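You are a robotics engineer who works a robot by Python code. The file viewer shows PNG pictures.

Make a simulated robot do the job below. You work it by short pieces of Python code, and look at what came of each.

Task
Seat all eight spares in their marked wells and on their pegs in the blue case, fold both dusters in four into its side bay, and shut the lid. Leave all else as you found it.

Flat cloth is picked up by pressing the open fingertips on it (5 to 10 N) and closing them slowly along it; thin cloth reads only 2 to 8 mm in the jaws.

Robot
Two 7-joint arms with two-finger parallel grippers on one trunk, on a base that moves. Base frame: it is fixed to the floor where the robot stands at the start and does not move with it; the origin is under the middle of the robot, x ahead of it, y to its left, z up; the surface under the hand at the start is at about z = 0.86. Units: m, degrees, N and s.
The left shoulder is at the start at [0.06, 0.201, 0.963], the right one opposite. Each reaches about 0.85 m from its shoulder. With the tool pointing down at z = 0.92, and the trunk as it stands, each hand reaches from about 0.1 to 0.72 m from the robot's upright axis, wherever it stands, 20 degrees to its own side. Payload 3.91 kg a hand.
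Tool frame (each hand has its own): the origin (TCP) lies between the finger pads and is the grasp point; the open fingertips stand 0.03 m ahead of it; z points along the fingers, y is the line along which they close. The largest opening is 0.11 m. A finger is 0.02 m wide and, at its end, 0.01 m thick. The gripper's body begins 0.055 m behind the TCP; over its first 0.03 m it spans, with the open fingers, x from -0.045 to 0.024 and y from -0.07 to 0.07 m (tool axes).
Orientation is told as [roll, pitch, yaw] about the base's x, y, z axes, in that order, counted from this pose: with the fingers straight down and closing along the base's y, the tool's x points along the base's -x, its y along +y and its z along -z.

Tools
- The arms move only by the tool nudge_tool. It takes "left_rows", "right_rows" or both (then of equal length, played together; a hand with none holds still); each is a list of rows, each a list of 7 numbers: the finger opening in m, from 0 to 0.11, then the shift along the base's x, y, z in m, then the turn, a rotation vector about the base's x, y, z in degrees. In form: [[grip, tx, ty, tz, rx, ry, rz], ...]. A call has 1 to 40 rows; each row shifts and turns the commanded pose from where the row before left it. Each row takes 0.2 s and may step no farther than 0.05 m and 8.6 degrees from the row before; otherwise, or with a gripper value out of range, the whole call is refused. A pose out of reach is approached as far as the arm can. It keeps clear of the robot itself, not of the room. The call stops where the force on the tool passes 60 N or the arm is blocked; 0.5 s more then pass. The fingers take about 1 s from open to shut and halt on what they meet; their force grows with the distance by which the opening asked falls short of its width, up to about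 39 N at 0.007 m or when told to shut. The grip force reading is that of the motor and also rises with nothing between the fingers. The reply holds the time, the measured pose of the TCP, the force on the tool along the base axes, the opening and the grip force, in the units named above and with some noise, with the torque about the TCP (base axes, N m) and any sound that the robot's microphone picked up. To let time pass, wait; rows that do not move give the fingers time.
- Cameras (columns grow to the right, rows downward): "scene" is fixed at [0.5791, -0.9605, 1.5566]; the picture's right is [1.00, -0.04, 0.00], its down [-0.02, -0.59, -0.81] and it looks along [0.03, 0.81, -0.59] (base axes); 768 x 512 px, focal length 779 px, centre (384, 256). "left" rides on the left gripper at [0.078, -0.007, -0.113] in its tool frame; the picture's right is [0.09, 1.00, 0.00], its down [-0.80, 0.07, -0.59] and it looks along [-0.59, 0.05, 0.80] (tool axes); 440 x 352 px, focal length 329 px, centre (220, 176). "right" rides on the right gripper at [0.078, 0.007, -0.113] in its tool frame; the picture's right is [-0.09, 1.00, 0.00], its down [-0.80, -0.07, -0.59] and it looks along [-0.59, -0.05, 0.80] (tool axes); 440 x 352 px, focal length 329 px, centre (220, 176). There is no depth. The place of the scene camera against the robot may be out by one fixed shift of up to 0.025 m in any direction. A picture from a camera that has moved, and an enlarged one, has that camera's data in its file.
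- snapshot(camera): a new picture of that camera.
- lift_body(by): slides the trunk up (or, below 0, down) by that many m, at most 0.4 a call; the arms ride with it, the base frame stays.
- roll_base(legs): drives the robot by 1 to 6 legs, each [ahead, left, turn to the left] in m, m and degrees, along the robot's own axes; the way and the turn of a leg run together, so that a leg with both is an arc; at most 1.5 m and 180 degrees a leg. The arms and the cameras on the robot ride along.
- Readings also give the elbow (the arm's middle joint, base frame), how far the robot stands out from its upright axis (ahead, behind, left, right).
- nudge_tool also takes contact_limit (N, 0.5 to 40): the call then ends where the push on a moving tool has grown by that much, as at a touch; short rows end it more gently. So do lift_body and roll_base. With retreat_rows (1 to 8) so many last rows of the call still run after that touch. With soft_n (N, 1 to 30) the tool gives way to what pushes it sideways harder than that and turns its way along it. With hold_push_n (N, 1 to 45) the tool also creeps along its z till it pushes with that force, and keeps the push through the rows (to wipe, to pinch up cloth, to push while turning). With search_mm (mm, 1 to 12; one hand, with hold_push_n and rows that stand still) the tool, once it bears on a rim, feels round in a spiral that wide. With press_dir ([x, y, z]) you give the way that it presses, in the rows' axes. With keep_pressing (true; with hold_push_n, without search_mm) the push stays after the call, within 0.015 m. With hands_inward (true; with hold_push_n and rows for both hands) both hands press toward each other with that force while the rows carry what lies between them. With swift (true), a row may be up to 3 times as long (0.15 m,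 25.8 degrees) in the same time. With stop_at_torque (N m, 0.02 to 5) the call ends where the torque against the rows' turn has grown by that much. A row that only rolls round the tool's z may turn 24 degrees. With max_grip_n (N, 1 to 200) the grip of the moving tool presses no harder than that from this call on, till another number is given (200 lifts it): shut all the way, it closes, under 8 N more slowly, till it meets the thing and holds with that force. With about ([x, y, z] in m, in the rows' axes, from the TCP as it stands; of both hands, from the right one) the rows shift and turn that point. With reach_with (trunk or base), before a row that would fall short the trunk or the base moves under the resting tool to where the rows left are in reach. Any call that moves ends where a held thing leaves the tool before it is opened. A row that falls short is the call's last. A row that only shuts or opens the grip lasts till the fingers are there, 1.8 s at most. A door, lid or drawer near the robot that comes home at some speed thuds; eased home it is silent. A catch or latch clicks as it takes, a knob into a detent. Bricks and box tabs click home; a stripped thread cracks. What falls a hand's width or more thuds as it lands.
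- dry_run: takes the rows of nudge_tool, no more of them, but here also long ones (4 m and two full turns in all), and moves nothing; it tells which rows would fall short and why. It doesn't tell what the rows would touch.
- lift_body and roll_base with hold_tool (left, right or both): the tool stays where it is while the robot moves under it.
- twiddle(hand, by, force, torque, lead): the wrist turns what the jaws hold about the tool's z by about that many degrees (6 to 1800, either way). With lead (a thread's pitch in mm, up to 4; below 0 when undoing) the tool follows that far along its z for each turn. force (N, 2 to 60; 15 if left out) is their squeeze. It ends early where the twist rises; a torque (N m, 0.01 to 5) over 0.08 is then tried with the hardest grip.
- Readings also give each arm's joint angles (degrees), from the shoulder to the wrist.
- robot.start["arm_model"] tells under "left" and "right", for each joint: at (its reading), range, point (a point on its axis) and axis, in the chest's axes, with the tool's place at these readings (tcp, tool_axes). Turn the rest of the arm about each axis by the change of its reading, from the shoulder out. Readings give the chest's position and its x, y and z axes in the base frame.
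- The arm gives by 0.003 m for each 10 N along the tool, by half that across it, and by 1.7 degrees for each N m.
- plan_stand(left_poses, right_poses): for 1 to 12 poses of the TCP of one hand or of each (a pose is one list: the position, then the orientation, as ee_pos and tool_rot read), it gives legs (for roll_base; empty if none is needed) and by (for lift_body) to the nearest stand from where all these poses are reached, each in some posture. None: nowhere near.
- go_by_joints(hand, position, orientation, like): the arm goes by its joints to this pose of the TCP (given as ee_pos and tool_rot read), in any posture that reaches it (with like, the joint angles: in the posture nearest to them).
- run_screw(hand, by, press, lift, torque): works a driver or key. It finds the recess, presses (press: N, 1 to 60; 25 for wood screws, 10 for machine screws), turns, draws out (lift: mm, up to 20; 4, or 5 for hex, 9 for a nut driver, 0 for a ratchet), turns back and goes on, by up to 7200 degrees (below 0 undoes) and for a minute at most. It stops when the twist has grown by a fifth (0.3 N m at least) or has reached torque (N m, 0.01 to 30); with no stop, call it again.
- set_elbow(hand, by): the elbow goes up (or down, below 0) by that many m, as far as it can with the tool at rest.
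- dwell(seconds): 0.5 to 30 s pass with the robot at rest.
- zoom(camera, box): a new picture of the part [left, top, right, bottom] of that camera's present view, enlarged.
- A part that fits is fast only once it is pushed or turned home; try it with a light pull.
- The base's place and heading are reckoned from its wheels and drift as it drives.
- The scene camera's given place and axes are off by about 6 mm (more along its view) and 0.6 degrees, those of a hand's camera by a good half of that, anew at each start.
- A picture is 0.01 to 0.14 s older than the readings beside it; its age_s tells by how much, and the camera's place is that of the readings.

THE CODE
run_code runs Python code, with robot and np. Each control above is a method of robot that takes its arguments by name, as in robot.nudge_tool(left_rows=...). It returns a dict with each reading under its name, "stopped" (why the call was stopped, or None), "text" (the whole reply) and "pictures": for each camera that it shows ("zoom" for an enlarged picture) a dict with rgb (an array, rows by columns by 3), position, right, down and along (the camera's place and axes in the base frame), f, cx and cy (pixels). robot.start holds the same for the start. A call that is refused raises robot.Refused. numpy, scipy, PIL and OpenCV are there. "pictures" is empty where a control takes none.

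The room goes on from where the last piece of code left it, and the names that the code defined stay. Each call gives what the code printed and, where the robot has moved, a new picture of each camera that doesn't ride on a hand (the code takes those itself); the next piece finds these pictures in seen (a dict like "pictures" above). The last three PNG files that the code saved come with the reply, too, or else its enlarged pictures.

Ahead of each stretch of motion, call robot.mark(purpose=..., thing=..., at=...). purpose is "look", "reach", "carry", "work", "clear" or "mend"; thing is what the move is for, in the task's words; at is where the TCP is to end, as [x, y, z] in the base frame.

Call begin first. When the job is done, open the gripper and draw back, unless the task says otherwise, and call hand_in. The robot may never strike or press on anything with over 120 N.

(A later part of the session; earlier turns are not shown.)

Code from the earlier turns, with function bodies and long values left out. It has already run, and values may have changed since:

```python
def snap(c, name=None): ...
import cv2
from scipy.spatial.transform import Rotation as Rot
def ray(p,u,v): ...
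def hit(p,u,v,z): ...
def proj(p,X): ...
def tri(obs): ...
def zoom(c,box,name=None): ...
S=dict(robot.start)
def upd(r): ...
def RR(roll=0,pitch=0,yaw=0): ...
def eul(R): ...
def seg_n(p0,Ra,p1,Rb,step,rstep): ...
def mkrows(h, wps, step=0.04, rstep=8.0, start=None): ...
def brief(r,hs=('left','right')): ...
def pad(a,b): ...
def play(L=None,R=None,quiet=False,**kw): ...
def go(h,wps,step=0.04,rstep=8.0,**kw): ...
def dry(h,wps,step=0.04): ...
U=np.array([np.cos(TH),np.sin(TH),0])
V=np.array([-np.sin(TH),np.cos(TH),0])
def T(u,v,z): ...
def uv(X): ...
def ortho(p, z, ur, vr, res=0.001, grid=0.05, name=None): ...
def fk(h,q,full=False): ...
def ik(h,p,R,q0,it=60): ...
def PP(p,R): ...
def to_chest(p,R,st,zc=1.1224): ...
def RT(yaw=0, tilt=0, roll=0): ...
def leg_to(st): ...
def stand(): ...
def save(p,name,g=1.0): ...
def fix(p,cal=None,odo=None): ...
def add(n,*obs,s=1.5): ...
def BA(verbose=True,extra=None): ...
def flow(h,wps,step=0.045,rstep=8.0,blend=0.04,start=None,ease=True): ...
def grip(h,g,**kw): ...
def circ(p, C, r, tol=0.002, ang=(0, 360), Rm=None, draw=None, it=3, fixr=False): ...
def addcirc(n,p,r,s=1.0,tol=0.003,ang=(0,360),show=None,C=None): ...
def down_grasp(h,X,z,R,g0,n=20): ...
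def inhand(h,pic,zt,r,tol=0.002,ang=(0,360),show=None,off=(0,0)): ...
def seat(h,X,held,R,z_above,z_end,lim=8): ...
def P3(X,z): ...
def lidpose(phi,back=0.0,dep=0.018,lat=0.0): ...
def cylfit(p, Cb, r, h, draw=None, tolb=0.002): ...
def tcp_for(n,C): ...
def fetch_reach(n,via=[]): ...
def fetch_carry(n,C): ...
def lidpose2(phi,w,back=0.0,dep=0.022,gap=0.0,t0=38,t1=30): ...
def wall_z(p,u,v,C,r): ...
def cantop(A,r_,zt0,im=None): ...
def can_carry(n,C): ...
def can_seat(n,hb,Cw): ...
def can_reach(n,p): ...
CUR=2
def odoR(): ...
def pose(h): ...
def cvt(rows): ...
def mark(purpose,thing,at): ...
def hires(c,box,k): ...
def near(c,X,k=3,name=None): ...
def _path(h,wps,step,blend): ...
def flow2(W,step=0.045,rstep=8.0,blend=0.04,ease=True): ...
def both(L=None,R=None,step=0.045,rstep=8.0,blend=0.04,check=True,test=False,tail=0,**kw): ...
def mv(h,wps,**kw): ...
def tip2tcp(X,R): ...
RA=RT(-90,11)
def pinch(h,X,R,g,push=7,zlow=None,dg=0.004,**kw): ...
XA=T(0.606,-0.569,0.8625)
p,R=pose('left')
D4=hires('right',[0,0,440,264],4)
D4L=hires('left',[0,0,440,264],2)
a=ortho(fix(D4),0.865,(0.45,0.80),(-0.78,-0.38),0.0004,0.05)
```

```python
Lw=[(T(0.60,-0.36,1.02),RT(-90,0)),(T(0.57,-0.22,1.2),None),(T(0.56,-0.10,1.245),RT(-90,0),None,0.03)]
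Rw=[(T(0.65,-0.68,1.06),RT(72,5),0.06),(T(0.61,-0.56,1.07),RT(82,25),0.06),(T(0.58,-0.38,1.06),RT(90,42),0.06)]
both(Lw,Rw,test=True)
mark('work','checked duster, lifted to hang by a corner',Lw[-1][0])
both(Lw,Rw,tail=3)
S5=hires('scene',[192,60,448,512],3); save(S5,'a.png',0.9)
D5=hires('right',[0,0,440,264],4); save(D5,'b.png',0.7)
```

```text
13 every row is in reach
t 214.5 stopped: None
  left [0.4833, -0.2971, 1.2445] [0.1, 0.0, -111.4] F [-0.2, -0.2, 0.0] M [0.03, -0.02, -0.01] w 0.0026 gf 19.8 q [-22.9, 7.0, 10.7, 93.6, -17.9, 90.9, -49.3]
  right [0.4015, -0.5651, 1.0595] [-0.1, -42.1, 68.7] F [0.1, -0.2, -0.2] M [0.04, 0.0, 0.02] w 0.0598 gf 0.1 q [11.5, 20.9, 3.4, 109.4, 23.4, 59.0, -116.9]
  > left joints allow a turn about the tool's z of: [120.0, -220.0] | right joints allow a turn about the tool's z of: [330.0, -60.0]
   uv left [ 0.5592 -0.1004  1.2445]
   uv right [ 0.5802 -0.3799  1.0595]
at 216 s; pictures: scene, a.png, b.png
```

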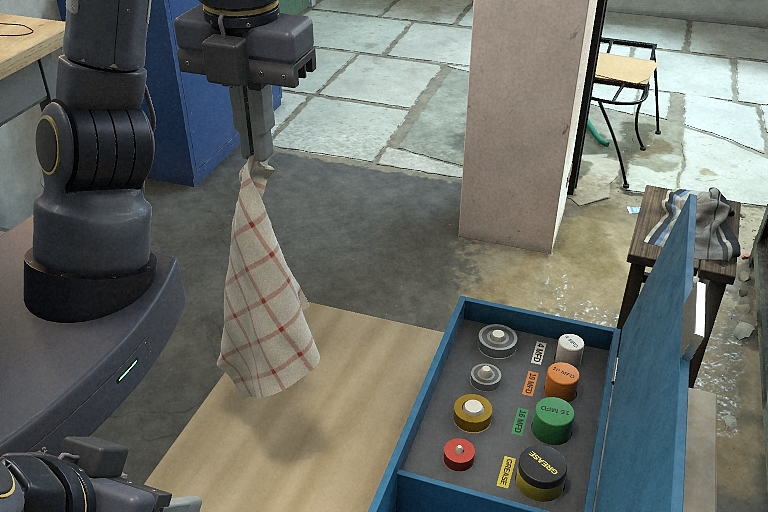

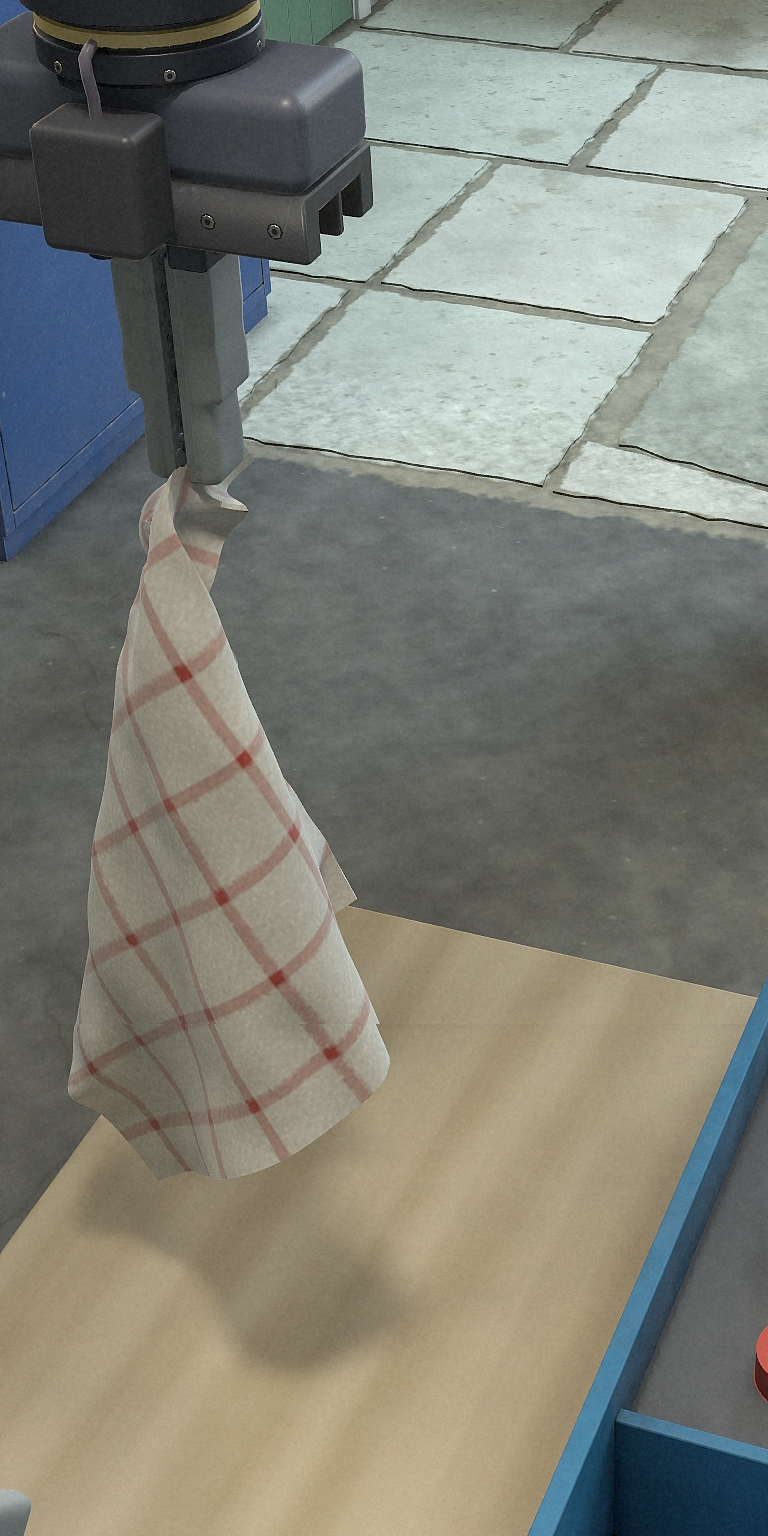

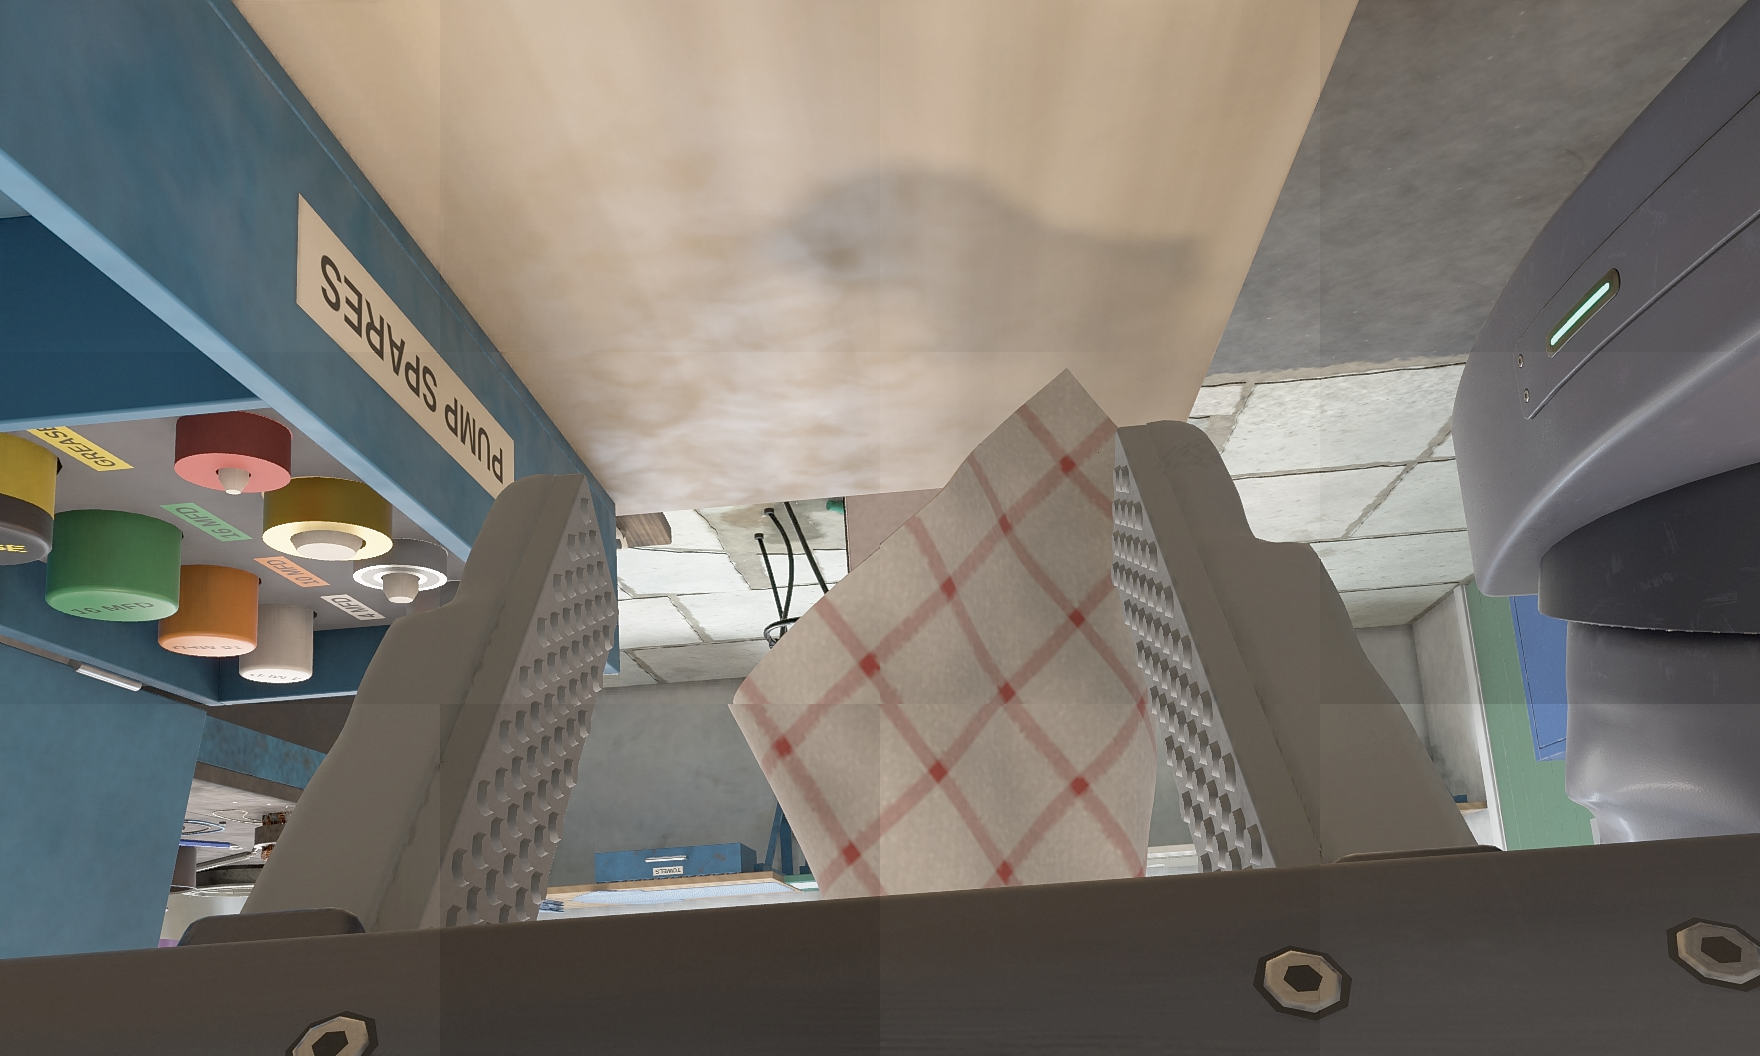

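```python
r=upd(robot.dwell(seconds=2.0))
L6=hires('left',[73,0,367,235],3); save(L6,'a.png',0.8)
S6=zoom('scene',[130,180,430,420]); S6['cam']='scene'; save(S6,'b.png',0.9)
D6=zoom('right',[130,60,350,236]); D6['cam']='right'; D6['st']=2; save(D6,'c.png',0.7)
```

```text
at 221 s; pictures: scene, a.png, b.png, c.png
```

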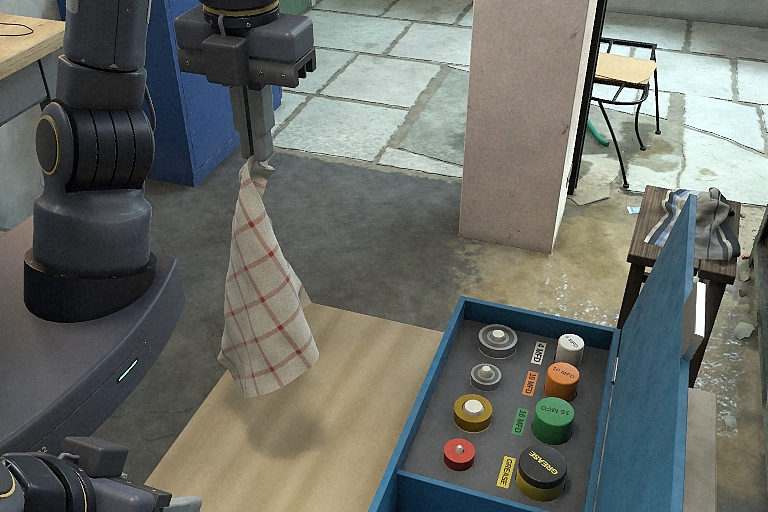

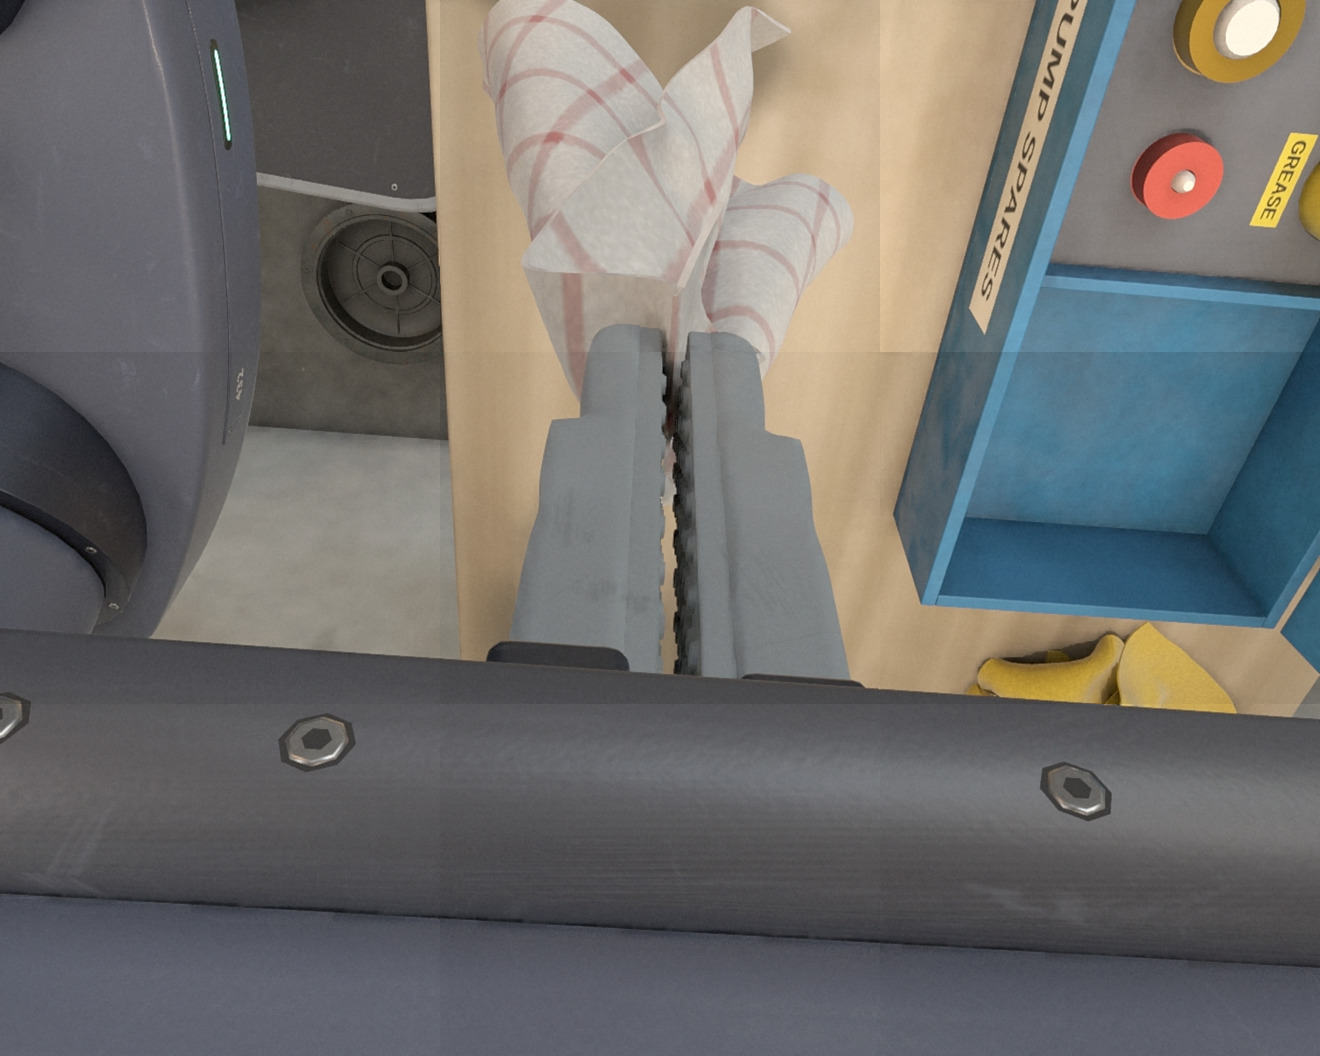

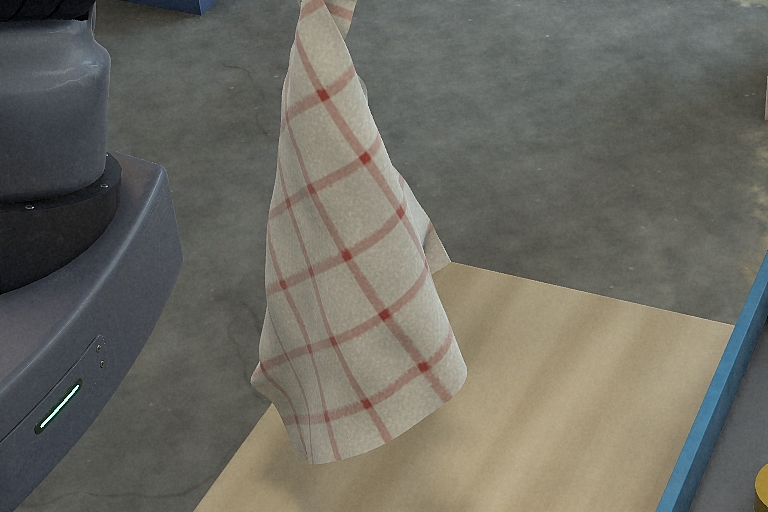

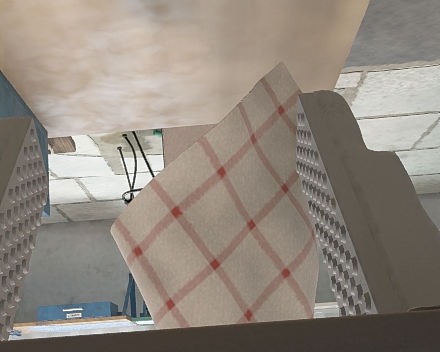

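```python
L7=zoom('left',[260,0,370,88]); L7['cam']='left'; L7['st']=2; save(L7,'a.png',0.9)
S7=zoom('scene',[240,250,368,335]); S7['cam']='scene'; save(S7,'b.png',0.8)
X,e=tri([(fix(L6),790,32),(fix(S6),451,262)]); print(uv(X),e)
X,e=tri([(fix(D6),281,62),(fix(S6),298,461)]); print('D',uv(X),e)
X,e=tri([(fix(D6),133,251),(fix(S6),423,367)]); print('x',uv(X),e)
X,e=tri([(fix(D6),176,211),(fix(S6),367,404)]); print('x',uv(X),e)
```

```text
[ 0.594  -0.0808  1.0297] [array([ 0.6, -0.3]), array([-0.4,  0. ])]
D [ 0.5206 -0.1347  0.9136] [array([-0.5, -0.3]), array([-0.5, -0.5])]
x [ 0.6131 -0.1552  1.0272] [array([1.7, 1.1]), array([1.5, 1.7])]
x [ 0.5883 -0.1696  1.0093] [array([-0., -0.]), array([-0., -0.])]
at 221 s; pictures: a.png, b.png
```

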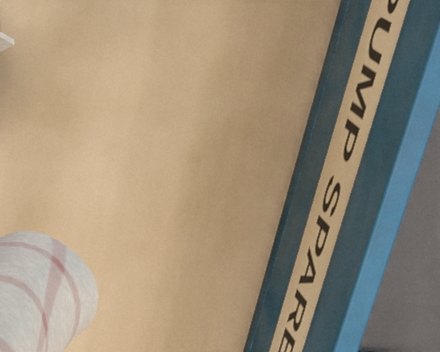

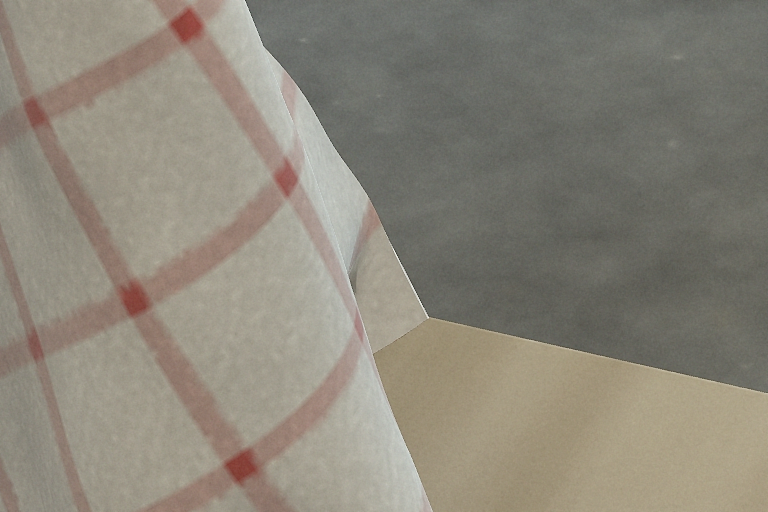

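```python
L8=hires('left',[146,0,293,117],6); im=L8['rgb'].astype(float); im=np.clip((im-90)*1.9,0,255).astype(np.uint8); save(cv2.resize(im[:704,:880],None,fx=1.4,fy=1.4,interpolation=cv2.INTER_CUBIC),'a.png',1.0)
S8=zoom('scene',[192,140,320,225]); save(S8,'b.png',0.7)
```

```text
Traceback (most recent call last):
  File "code64", line 2, in <module>
    L8=hires('left',[146,0,293,117],6); im=L8['rgb'].astype(float); im=np.clip((im-90)*1.9,0,255).astype(np.uint8); save(cv2.resize(im[:704,:880],None,fx=1.4,fy=1.4,interpolation=cv2.INTER_CUBIC),'a.png',1.0)
  File "code57", line 13, in hires
    o=_hires(c,box,k)
  File "code15", line 15, in hires
    assert abs(z['cx']+i*W-out['cx'])<0.6 and abs(z['cy']+j*H-out['cy'])<0.6,(z['cx']+i*W,out['cx'],z['cy']+j*H,out['cy'],z['f'],out['f'])
           ^^^^^^^^^^^^^^^^^^^^^^^^^^^^^^^^^^^^^^^^^^^^^^^^^^^^^^^^^^^^^^^^^
AssertionError: (444.2, 444.0, 1056.2, 1055.4, 1976.9, 1974.9)
at 221 s; pictures: 526_zoom.png, 527_zoom.png, 528_zoom.png
```

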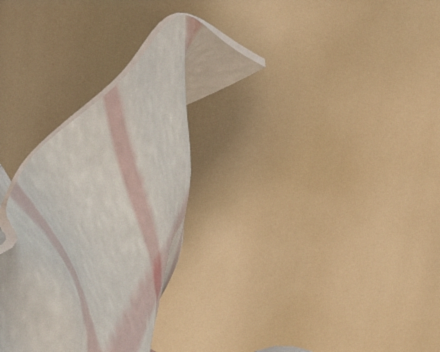

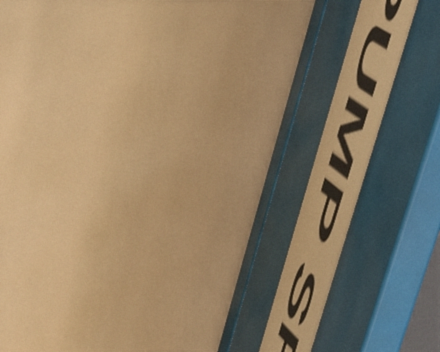

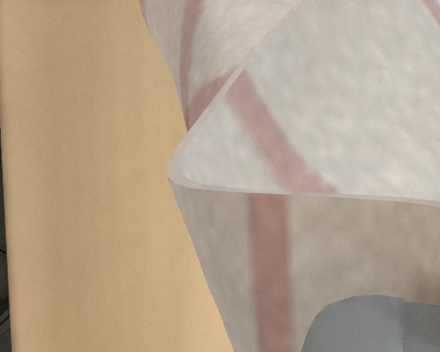

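```python
L8=hires('left',[150,0,326,140],5); im=L8['rgb'].astype(float); im=np.clip((im-70)*1.6,0,255).astype(np.uint8); save(cv2.resize(im[:704,:880],None,fx=1.4,fy=1.4,interpolation=cv2.INTER_CUBIC),'a.png',1.0)
S8=zoom('scene',[192,140,320,225]); save(S8,'b.png',0.7)
```

```text
at 221 s; pictures: a.png, b.png
```

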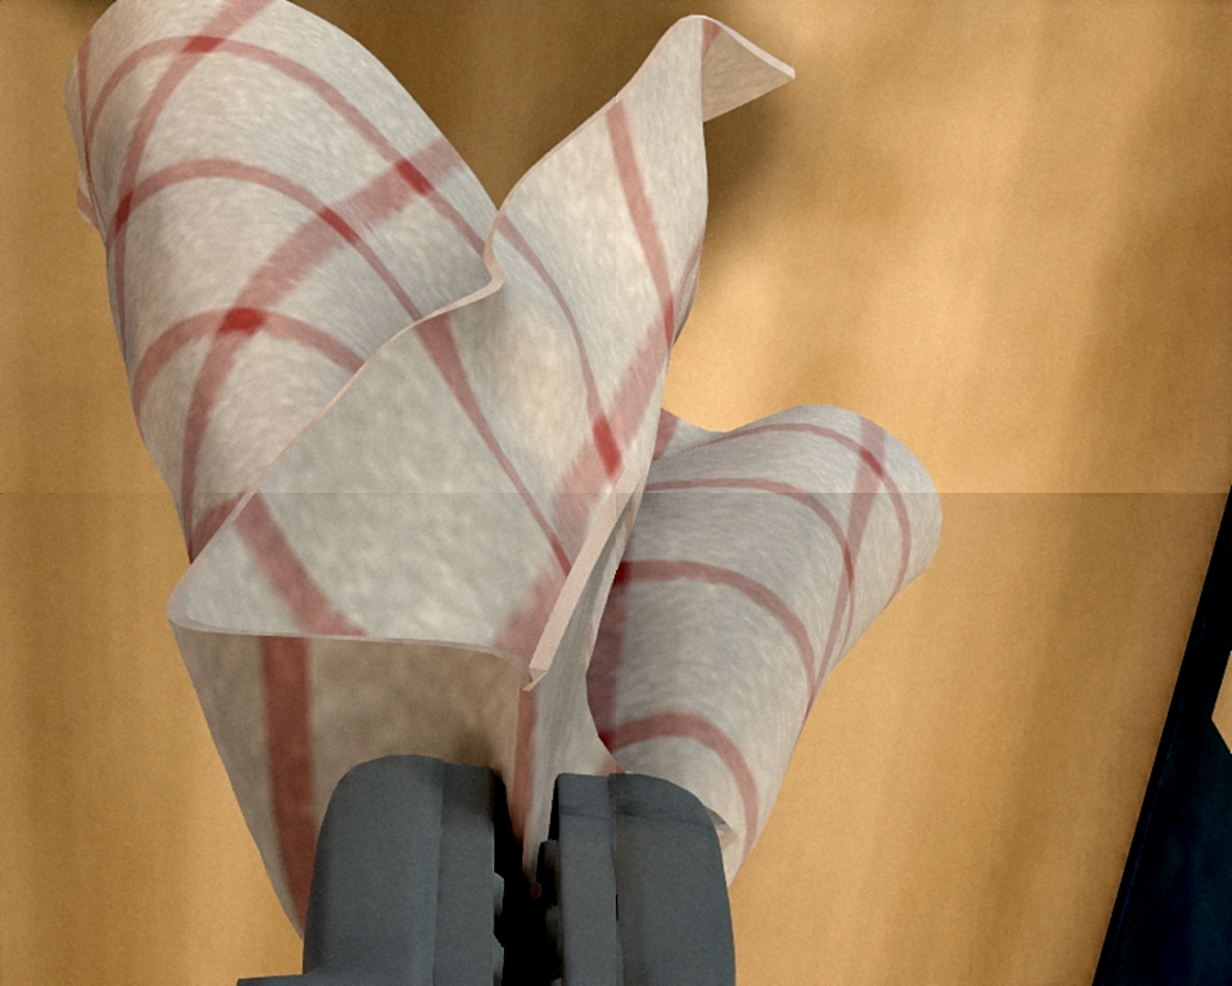

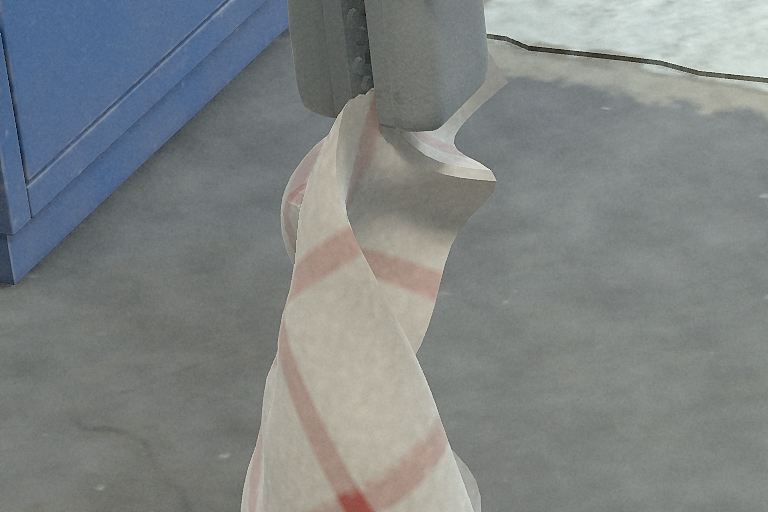

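```python
f8=fix(L8);f7=fix(S7)
Cc,e=tri([(f8,795/1.4,72/1.4),(f7,428,318)]); print(uv(Cc),e)
E7,e=tri([(f8,712/1.4,22/1.4),(f7,372,204)]); print(uv(E7),e,np.linalg.norm(E7-Cc))
E6,e=tri([(f8,618/1.4,101/1.4),(f7,286,72)]); print(uv(E6),e,np.linalg.norm(E7-E6))
def plane_n(p,a,b):
    return np.cross(ray(p,*a)[1],ray(p,*b)[1])
d2=np.cross(plane_n(f8,(795/1.4,76/1.4),(705/1.4,121/1.4)),plane_n(f7,(428,318),(374,353))); d2/=np.linalg.norm(d2); d2*=-np.sign(d2@U)
d1=(E7-Cc)/np.linalg.norm(E7-Cc); n=np.cross(d1,d2); print('d1',uv(d1),'d2',uv(d2),d1@d2,'n',uv(n/np.linalg.norm(n)),'bis',uv((d1+d2)/np.linalg.norm(d1+d2)))
st=stand()
for yaw in (10,25,40):
  for tl in (45,60):
    R=RT(yaw,tl); q,e=ik('right',*to_chest(T(0.61,-0.08,1.06),R,st),S['right_joint angles'],300); print(yaw,tl,np.round(q),round(e,4))
print(ik('left',*to_chest(T(0.65,-0.05,1.28),RT(110),st),np.array(S['left_joint angles'])+[0,0,0,0,0,0,190],300))
```

```text
[ 0.594  -0.0806  1.0295] [array([ 0.1, -0.1]), array([-0.1,  0. ])]
[ 0.5809 -0.0733  1.047 ] [array([-0.6,  0.3]), array([ 0.6, -0.1])] 0.023022720452611146
[ 0.5687 -0.0775  1.0767] [array([-3.2,  1.4]), array([ 3. , -0.2])] 0.03235404744322208
d1 [-0.5663  0.3168  0.7609] d2 [-0.7028 -0.5284 -0.4763] -0.1317435173619712 n [ 0.2534 -0.8116  0.5264] bis [-0.9631 -0.1606  0.216 ]
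10 45 [-52.  43.   7. 110.  93. -42. -71.] 0.0
10 60 [-21.  62.  50. 116.  56. -82. -62.] 0.0
25 45 [-52.  39.   1. 114.  85. -26. -76.] 0.0001
25 60 [ -9.  61.  55. 121.  46. -71. -72.] 0.0
40 45 [-53.  37.  -8. 115.  70.  -8. -75.] 0.0001
40 60 [  3.  62.  60. 123.  41. -56. -86.] 0.0001
(array([-17.3963,  16.6192,   5.5277,  72.1809, -20.2732,  98.8948,
       136.3071]), np.float64(1.1012121156178672e-05))
at 221 s; pictures: none, as the robot has not moved
```

```python
def frame(z,y):
    z=np.array(z,float)/np.linalg.norm(z); y=np.array(y,float); y=y-z*(y@z); y/=np.linalg.norm(y); return np.stack([np.cross(y,z),y,z],1)
pL,RL=pose('left'); Q=Rot.from_euler('z',200,degrees=True).as_matrix(); pL2=T(0.60,-0.08,1.245)
C2=pL2+Q@(Cc-pL); d1q,d2q,nq=Q@d1,Q@d2,Q@n/np.linalg.norm(n)
Rg=frame(d2q+[0,0,-0.2],nq*[1,1,0.7])
if Rg[:,0]@d1q>0: Rg=frame(Rg[:,2],-Rg[:,1])
print(uv(C2),uv(Rg[:,2]),uv(Rg[:,1]),uv(Rg[:,0]))
Xg=C2+0.02*d2q+0.012*d1q
Lw=[(pL+(pL2-pL)*k/3,RT(-90+200*k/3)) for k in (1,2,3)]
pR,RRr=pose('right'); pre=tip2tcp(Xg,Rg)-0.085*Rg[:,2]
sl=Rot.from_matrix(Rg@RRr.T).as_rotvec()
Rw=[(pR+(pre-pR)*k,Rot.from_rotvec(sl*k).as_matrix()@RRr,0.04) for k in (0.25,0.55,1)]
print(uv(pre)); both(Lw,Rw,test=True)
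both(None,Rw+[(tip2tcp(Xg,Rg),Rg)],test=True)
```

```text
[ 0.5741 -0.1104  1.03  ] [ 0.4325  0.6643 -0.6096] [-0.5572  0.7285  0.3986] [-0.7089 -0.1673 -0.6852]
[ 0.5416 -0.1733  1.0997]
27 every row is in reach
11 every row is in reach
at 221 s; pictures: scene
```

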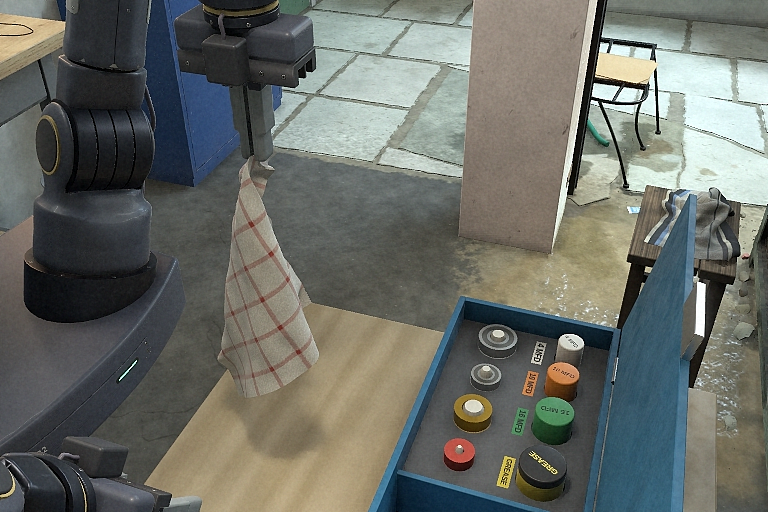

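```python
mark('reach','checked duster, second corner',tip2tcp(Xg,Rg))
both(Lw,Rw,tail=8)
def pic(c,box):
    z=zoom(c,box); z['cam']=c
    if c!='scene': z['st']=CUR; z['tp']=pose(c)
    return z
def dots(p,Xs,name,g=0.8,k=1):
    im=p['rgb'].copy()
    if k!=1: im=cv2.resize(im,None,fx=k,fy=k,interpolation=cv2.INTER_CUBIC)
    for X in Xs: cv2.circle(im,tuple(int(round(a*k)) for a in proj(fix(p),X)),3,(0,255,0),-1)
    save(im,name,g)
S9=near('scene',C2,4); D9=near('right',C2,2); L9=near('left',C2,3)
dots(S9,[C2],'a.png');dots(D9,[C2],'b.png',0.7,2);dots(L9,[C2],'c.png',1.0,2)
```

```text
t 228.1 stopped: None
  left [0.5287, -0.2913, 1.2446] [0.2, -0.1, 88.9] F [-0.3, -0.1, -0.3] M [0.0, -0.03, -0.04] w 0.0024 gf 20.1 q [-31.5, 10.4, -6.2, 87.8, -16.9, 90.7, 142.1]
  right [0.4402, -0.3594, 1.1009] [33.2, -42.9, -8.0] F [0.2, -0.5, -0.3] M [0.07, 0.0, 0.06] w 0.0401 gf 0.0 q [-15.6, 15.1, 18.6, 134.0, 108.4, 6.4, -111.0]
  > left joints allow a turn about the tool's z of: [320.0, -30.0] | right joints allow a turn about the tool's z of: [340.0, -70.0]
   uv left [ 0.5995 -0.0786  1.2446]
   uv right [ 0.5417 -0.1741  1.1009]
at 228 s; pictures: scene, a.png, b.png, c.png
```

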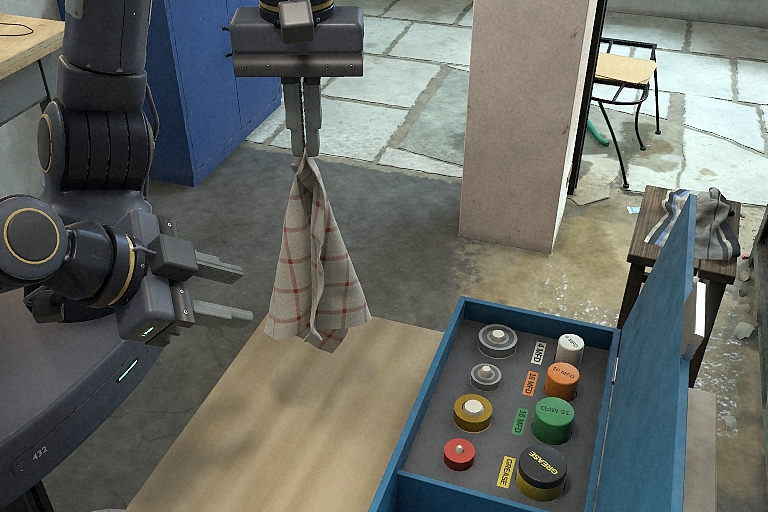

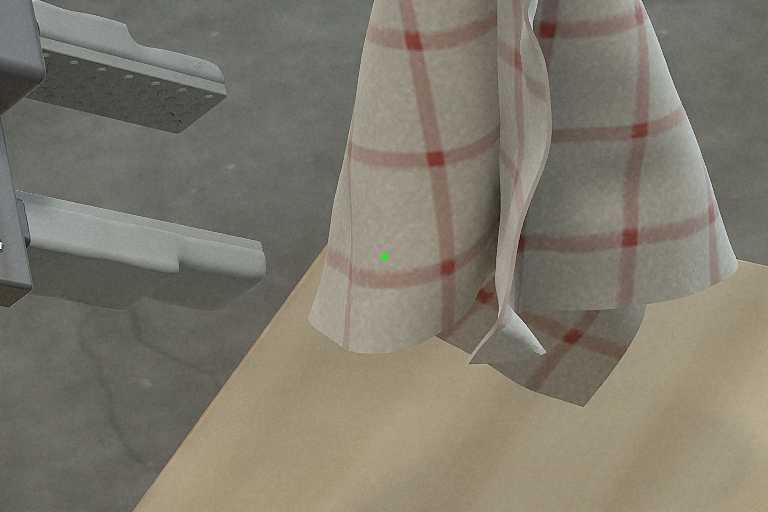

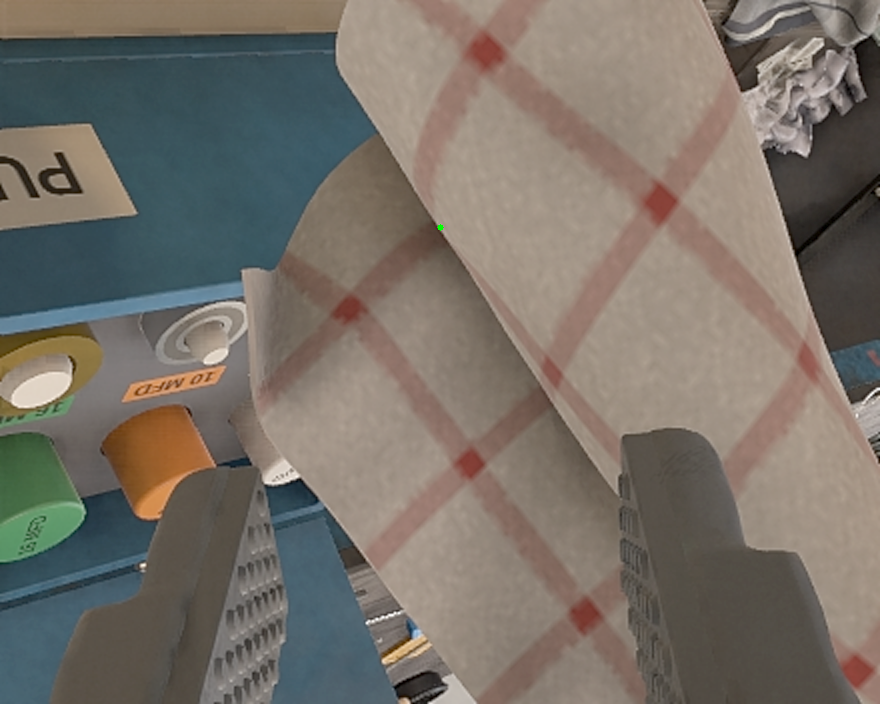

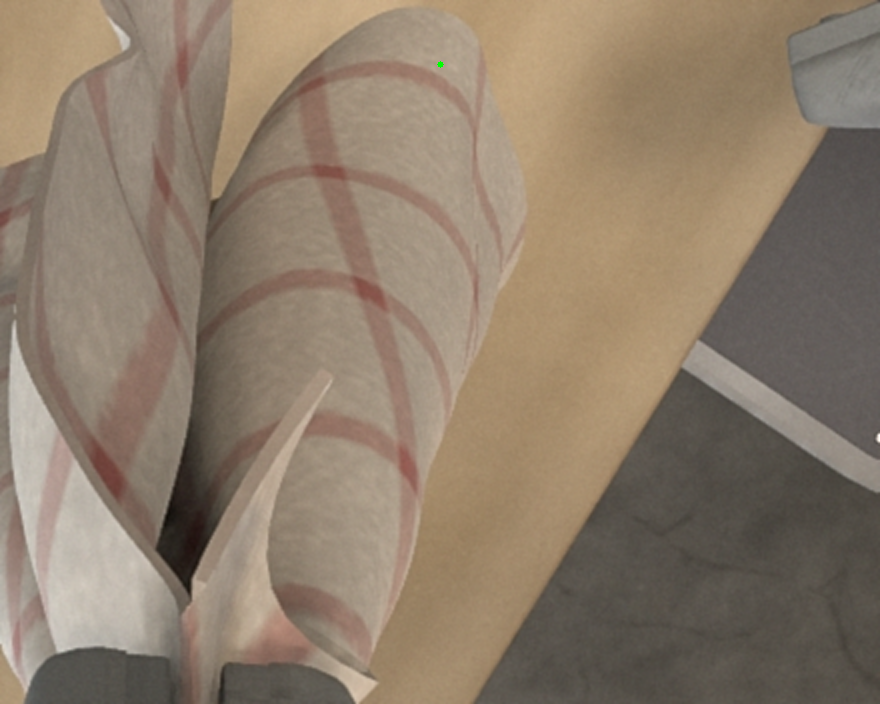

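```python
S10=pic('scene',[256,280,384,365]); save(S10,'a.png',0.8)
S11=hires('scene',[256,140,448,396],4); save(S11,'b.png',0.8)
D10=hires('right',[110,0,330,264],4); save(D10,'c.png',0.7)
```

```text
at 229 s; pictures: a.png, b.png, c.png
```

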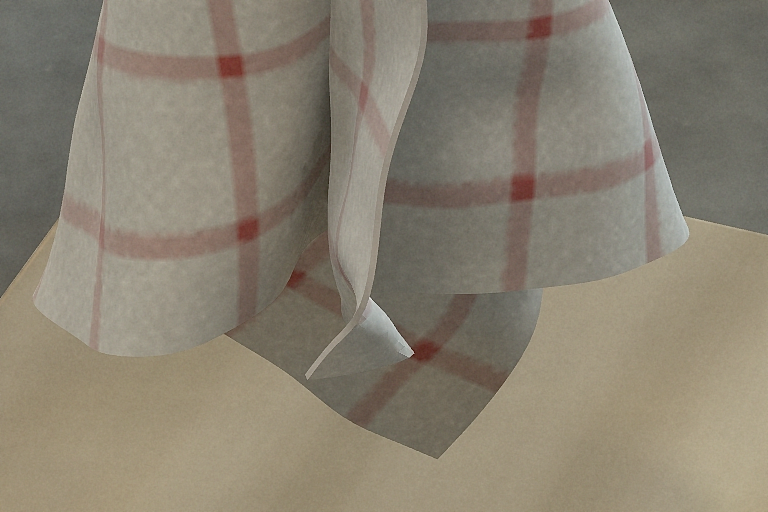

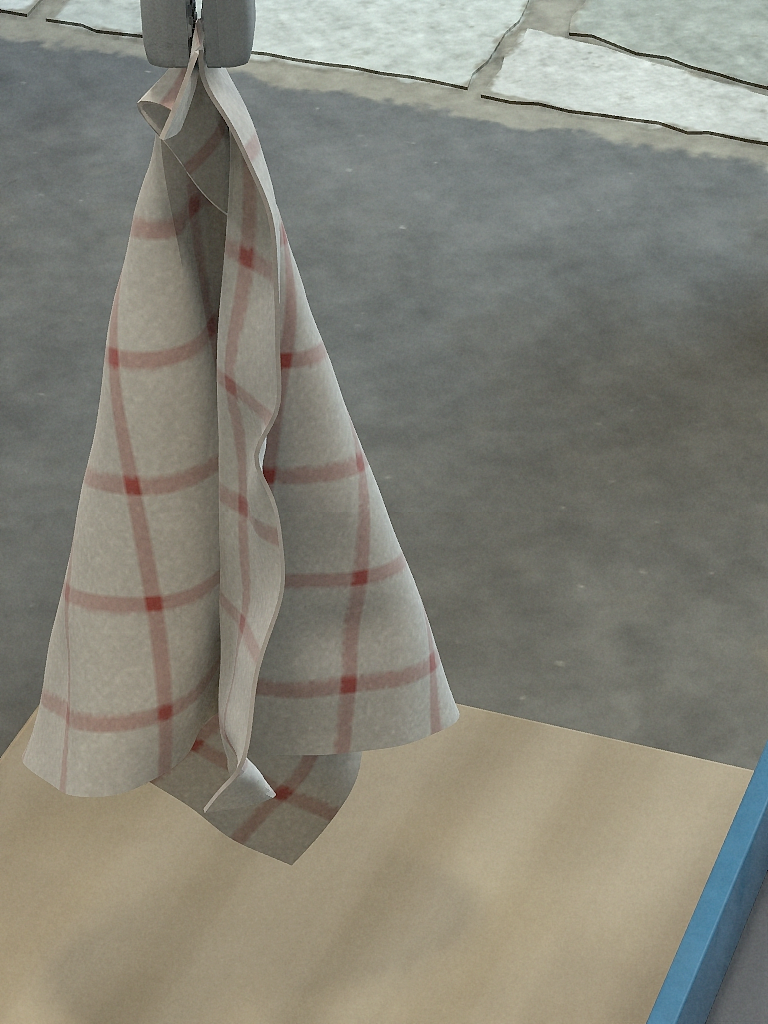

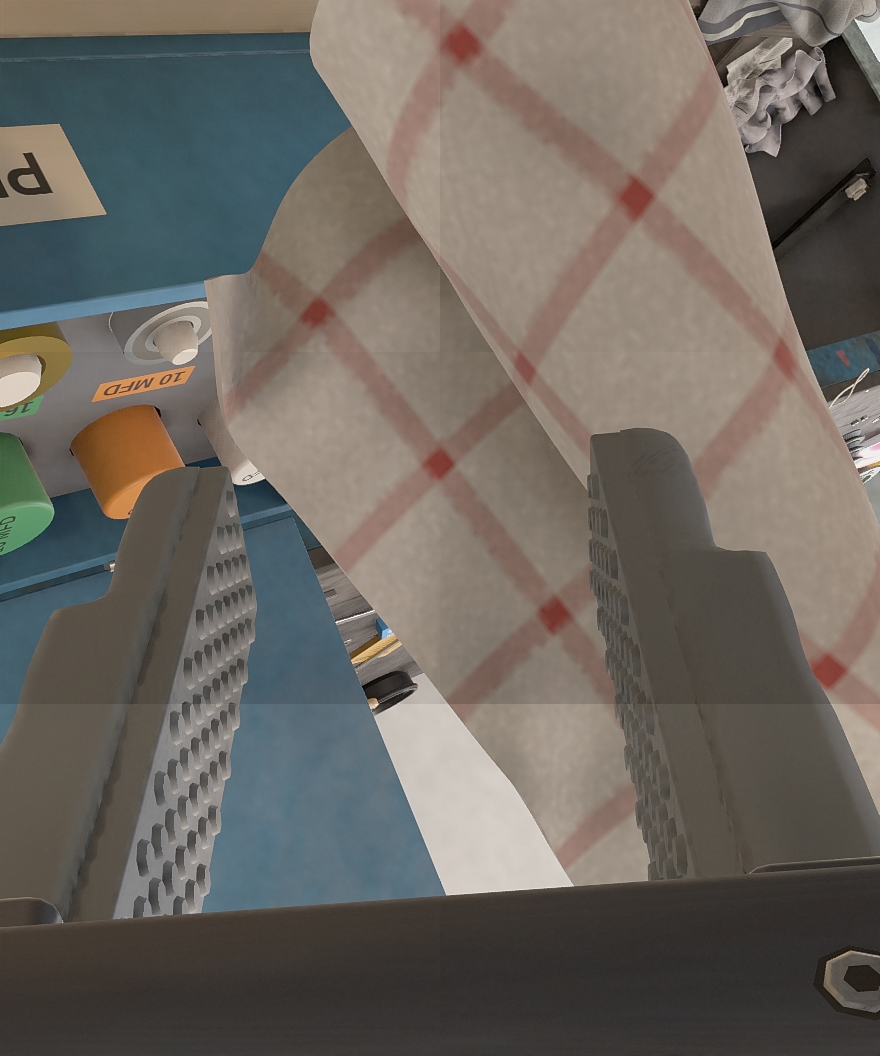

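```python
fs,fd=fix(S10),fix(D10)
Cc,e=tri([(fs,307,377),(fd,206,280)]);print(uv(Cc),e)
E7,e=tri([(fs,362,308),(fd,228,415)]);print(uv(E7),e)
E6,e=tri([(fs,386,146),(fd,338,565)]);print(uv(E6),e)
Bd,e=tri([(fs,413,355),(fd,252,268)]);print(uv(Bd),e)
X7,e=tri([(fs,341,262),(fd,316,313)]);print(uv(X7),e)
X6,e=tri([(fs,364,103),(fd,440,463)]);print(uv(X6),e)
print('D',uv(hit(fs,437,459,0.9136)))
```

```text
[ 0.6077 -0.1248  1.0133] [array([-0. ,  0.1]), array([0.1, 0. ])]
[ 0.6195 -0.1254  1.0329] [array([-0.2,  1.8]), array([1.6, 0.8])]
[ 0.6224 -0.1175  1.064 ] [array([-0. ,  0.4]), array([0.4, 0.2])]
[ 0.6192 -0.1053  1.0052] [array([-0.1,  0.5]), array([0.4, 0.2])]
[ 0.6068 -0.1068  1.0239] [array([-0.4,  4.4]), array([4., 2.])]
[ 0.6089 -0.0971  1.0552] [array([-0.1, -4. ]), array([-3.5, -1.7])]
D [ 0.592  -0.0401  0.9136]
at 229 s; pictures: none, as the robot has not moved
```

```python
Rg=RT(98,68); Xg=T(0.614,-0.104,1.0185); pg=tip2tcp(Xg,Rg)
pR,RRr=pose('right')
Rw=[(T(0.575,-0.215,1.075),RT(85,60),0.032),(pg-0.055*Rg[:,2],Rg,0.032,0.03),(pg,Rg,0.032,0.015)]
both(None,Rw,test=True)
mark('reach','checked duster, second corner',pg)
mv('right',Rw,blend=0.025)
D11=hires('right',[110,0,330,264],4); save(D11,'b.png',0.7)
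S12=near('scene',Xg,5,'a.png')
```

```text
14 every row is in reach
t 232.0 stopped: None
  right [0.5272, -0.3472, 1.0291] [-0.6, -68.1, 77.3] F [0.3, -0.2, 0.0] M [0.01, 0.02, 0.05] w 0.0313 gf 0.1 q [-0.3, 51.7, 18.6, 100.8, 51.0, 46.1, -130.2]
  > right joints allow a turn about the tool's z of: [310.0, -130.0]
   uv right [ 0.6183 -0.1312  1.0291]
at 232 s; pictures: scene, b.png, a.png
```

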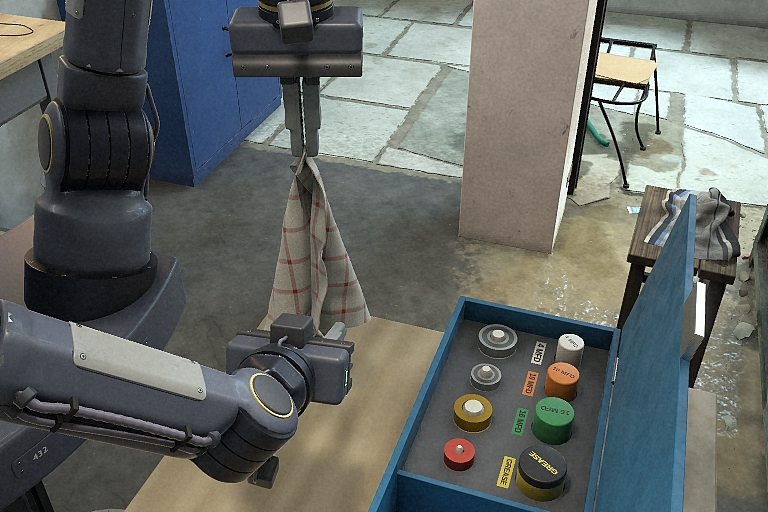

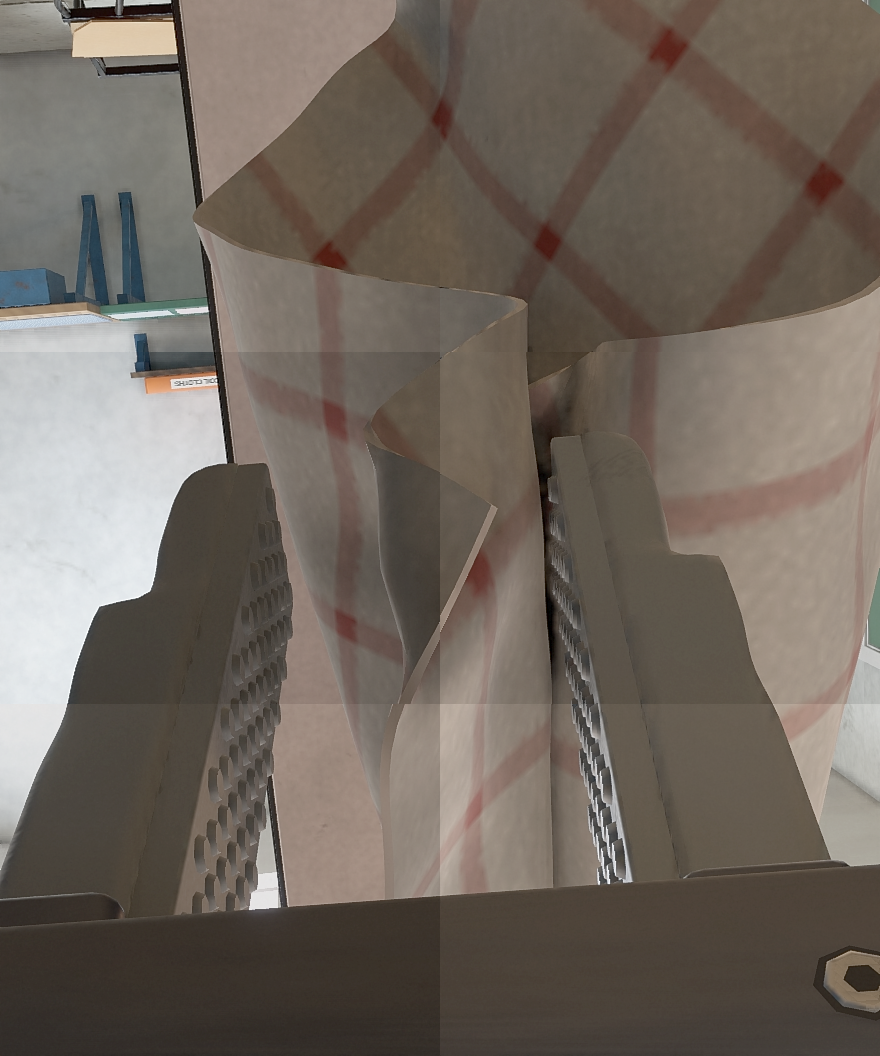

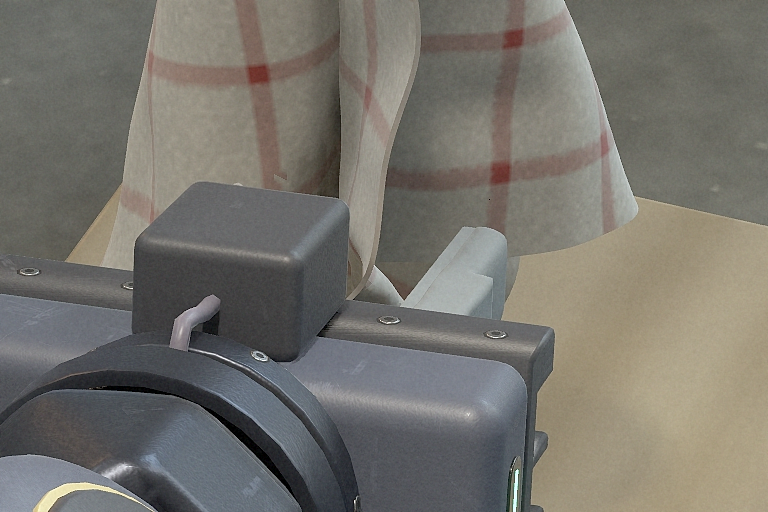

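```python
r=grip('right',0.0,max_grip_n=200)
assert S['right_width']>0.0004
Lw=[(T(0.58,-0.05,1.22),RT(70)),(T(0.54,-0.01,1.18),RT(30)),(T(0.50,0.015,1.16),RT(0))]
Rw=[(tip2tcp(T(0.595,-0.135,1.04),RT(95,45)),RT(95,45)),(tip2tcp(T(0.545,-0.17,1.08),RT(92,20)),RT(92,20)),(T(0.50,-0.175,1.16),RT(90,0))]
both(Lw,Rw,test=True)
mark('work','checked duster, spread by two corners',Lw[-1][0])
both(Lw,Rw,step=0.03,tail=5)
S13=hires('scene',[100,100,356,512],3); save(S13,'a.png',0.85)
D13=hires('right',[0,0,440,264],2); save(D13,'b.png',0.7)
L13=hires('left',[0,0,440,264],2); save(L13,'c.png',0.9)
```

```text
t 233.1 stopped: None
  right [0.5272, -0.3464, 1.0296] [-0.5, -68.1, 77.2] F [0.4, -0.2, 0.0] M [0.0, 0.02, 0.05] w 0.0019 gf 39.3 q [-0.4, 51.7, 18.7, 100.8, 51.0, 46.0, -130.1]
  > right joints allow a turn about the tool's z of: [310.0, -130.0]
15 every row is in reach
t 238.1 stopped: None
  left [0.4695, -0.1681, 1.1601] [-0.3, 0.1, -21.4] F [-0.2, -0.3, 0.1] M [0.04, 0.0, 0.01] w 0.0024 gf 19.3 q [-24.4, -11.6, -8.7, 119.0, -21.2, 78.9, 26.7]
  right [0.4002, -0.3453, 1.1595] [0.2, 0.0, 68.8] F [0.0, 0.0, -0.2] M [0.01, -0.01, 0.05] w 0.0019 gf 39.1 q [-61.0, 23.0, -11.6, 100.0, -8.6, 73.2, -42.3]
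  > left joints allow a turn about the tool's z of: [240.0, -150.0] | right joints allow a turn about the tool's z of: [240.0, -140.0]
   uv left [0.4996 0.0148 1.1601]
   uv right [ 0.4993 -0.1755  1.1595]
at 239 s; pictures: scene, a.png, b.png, c.png
```

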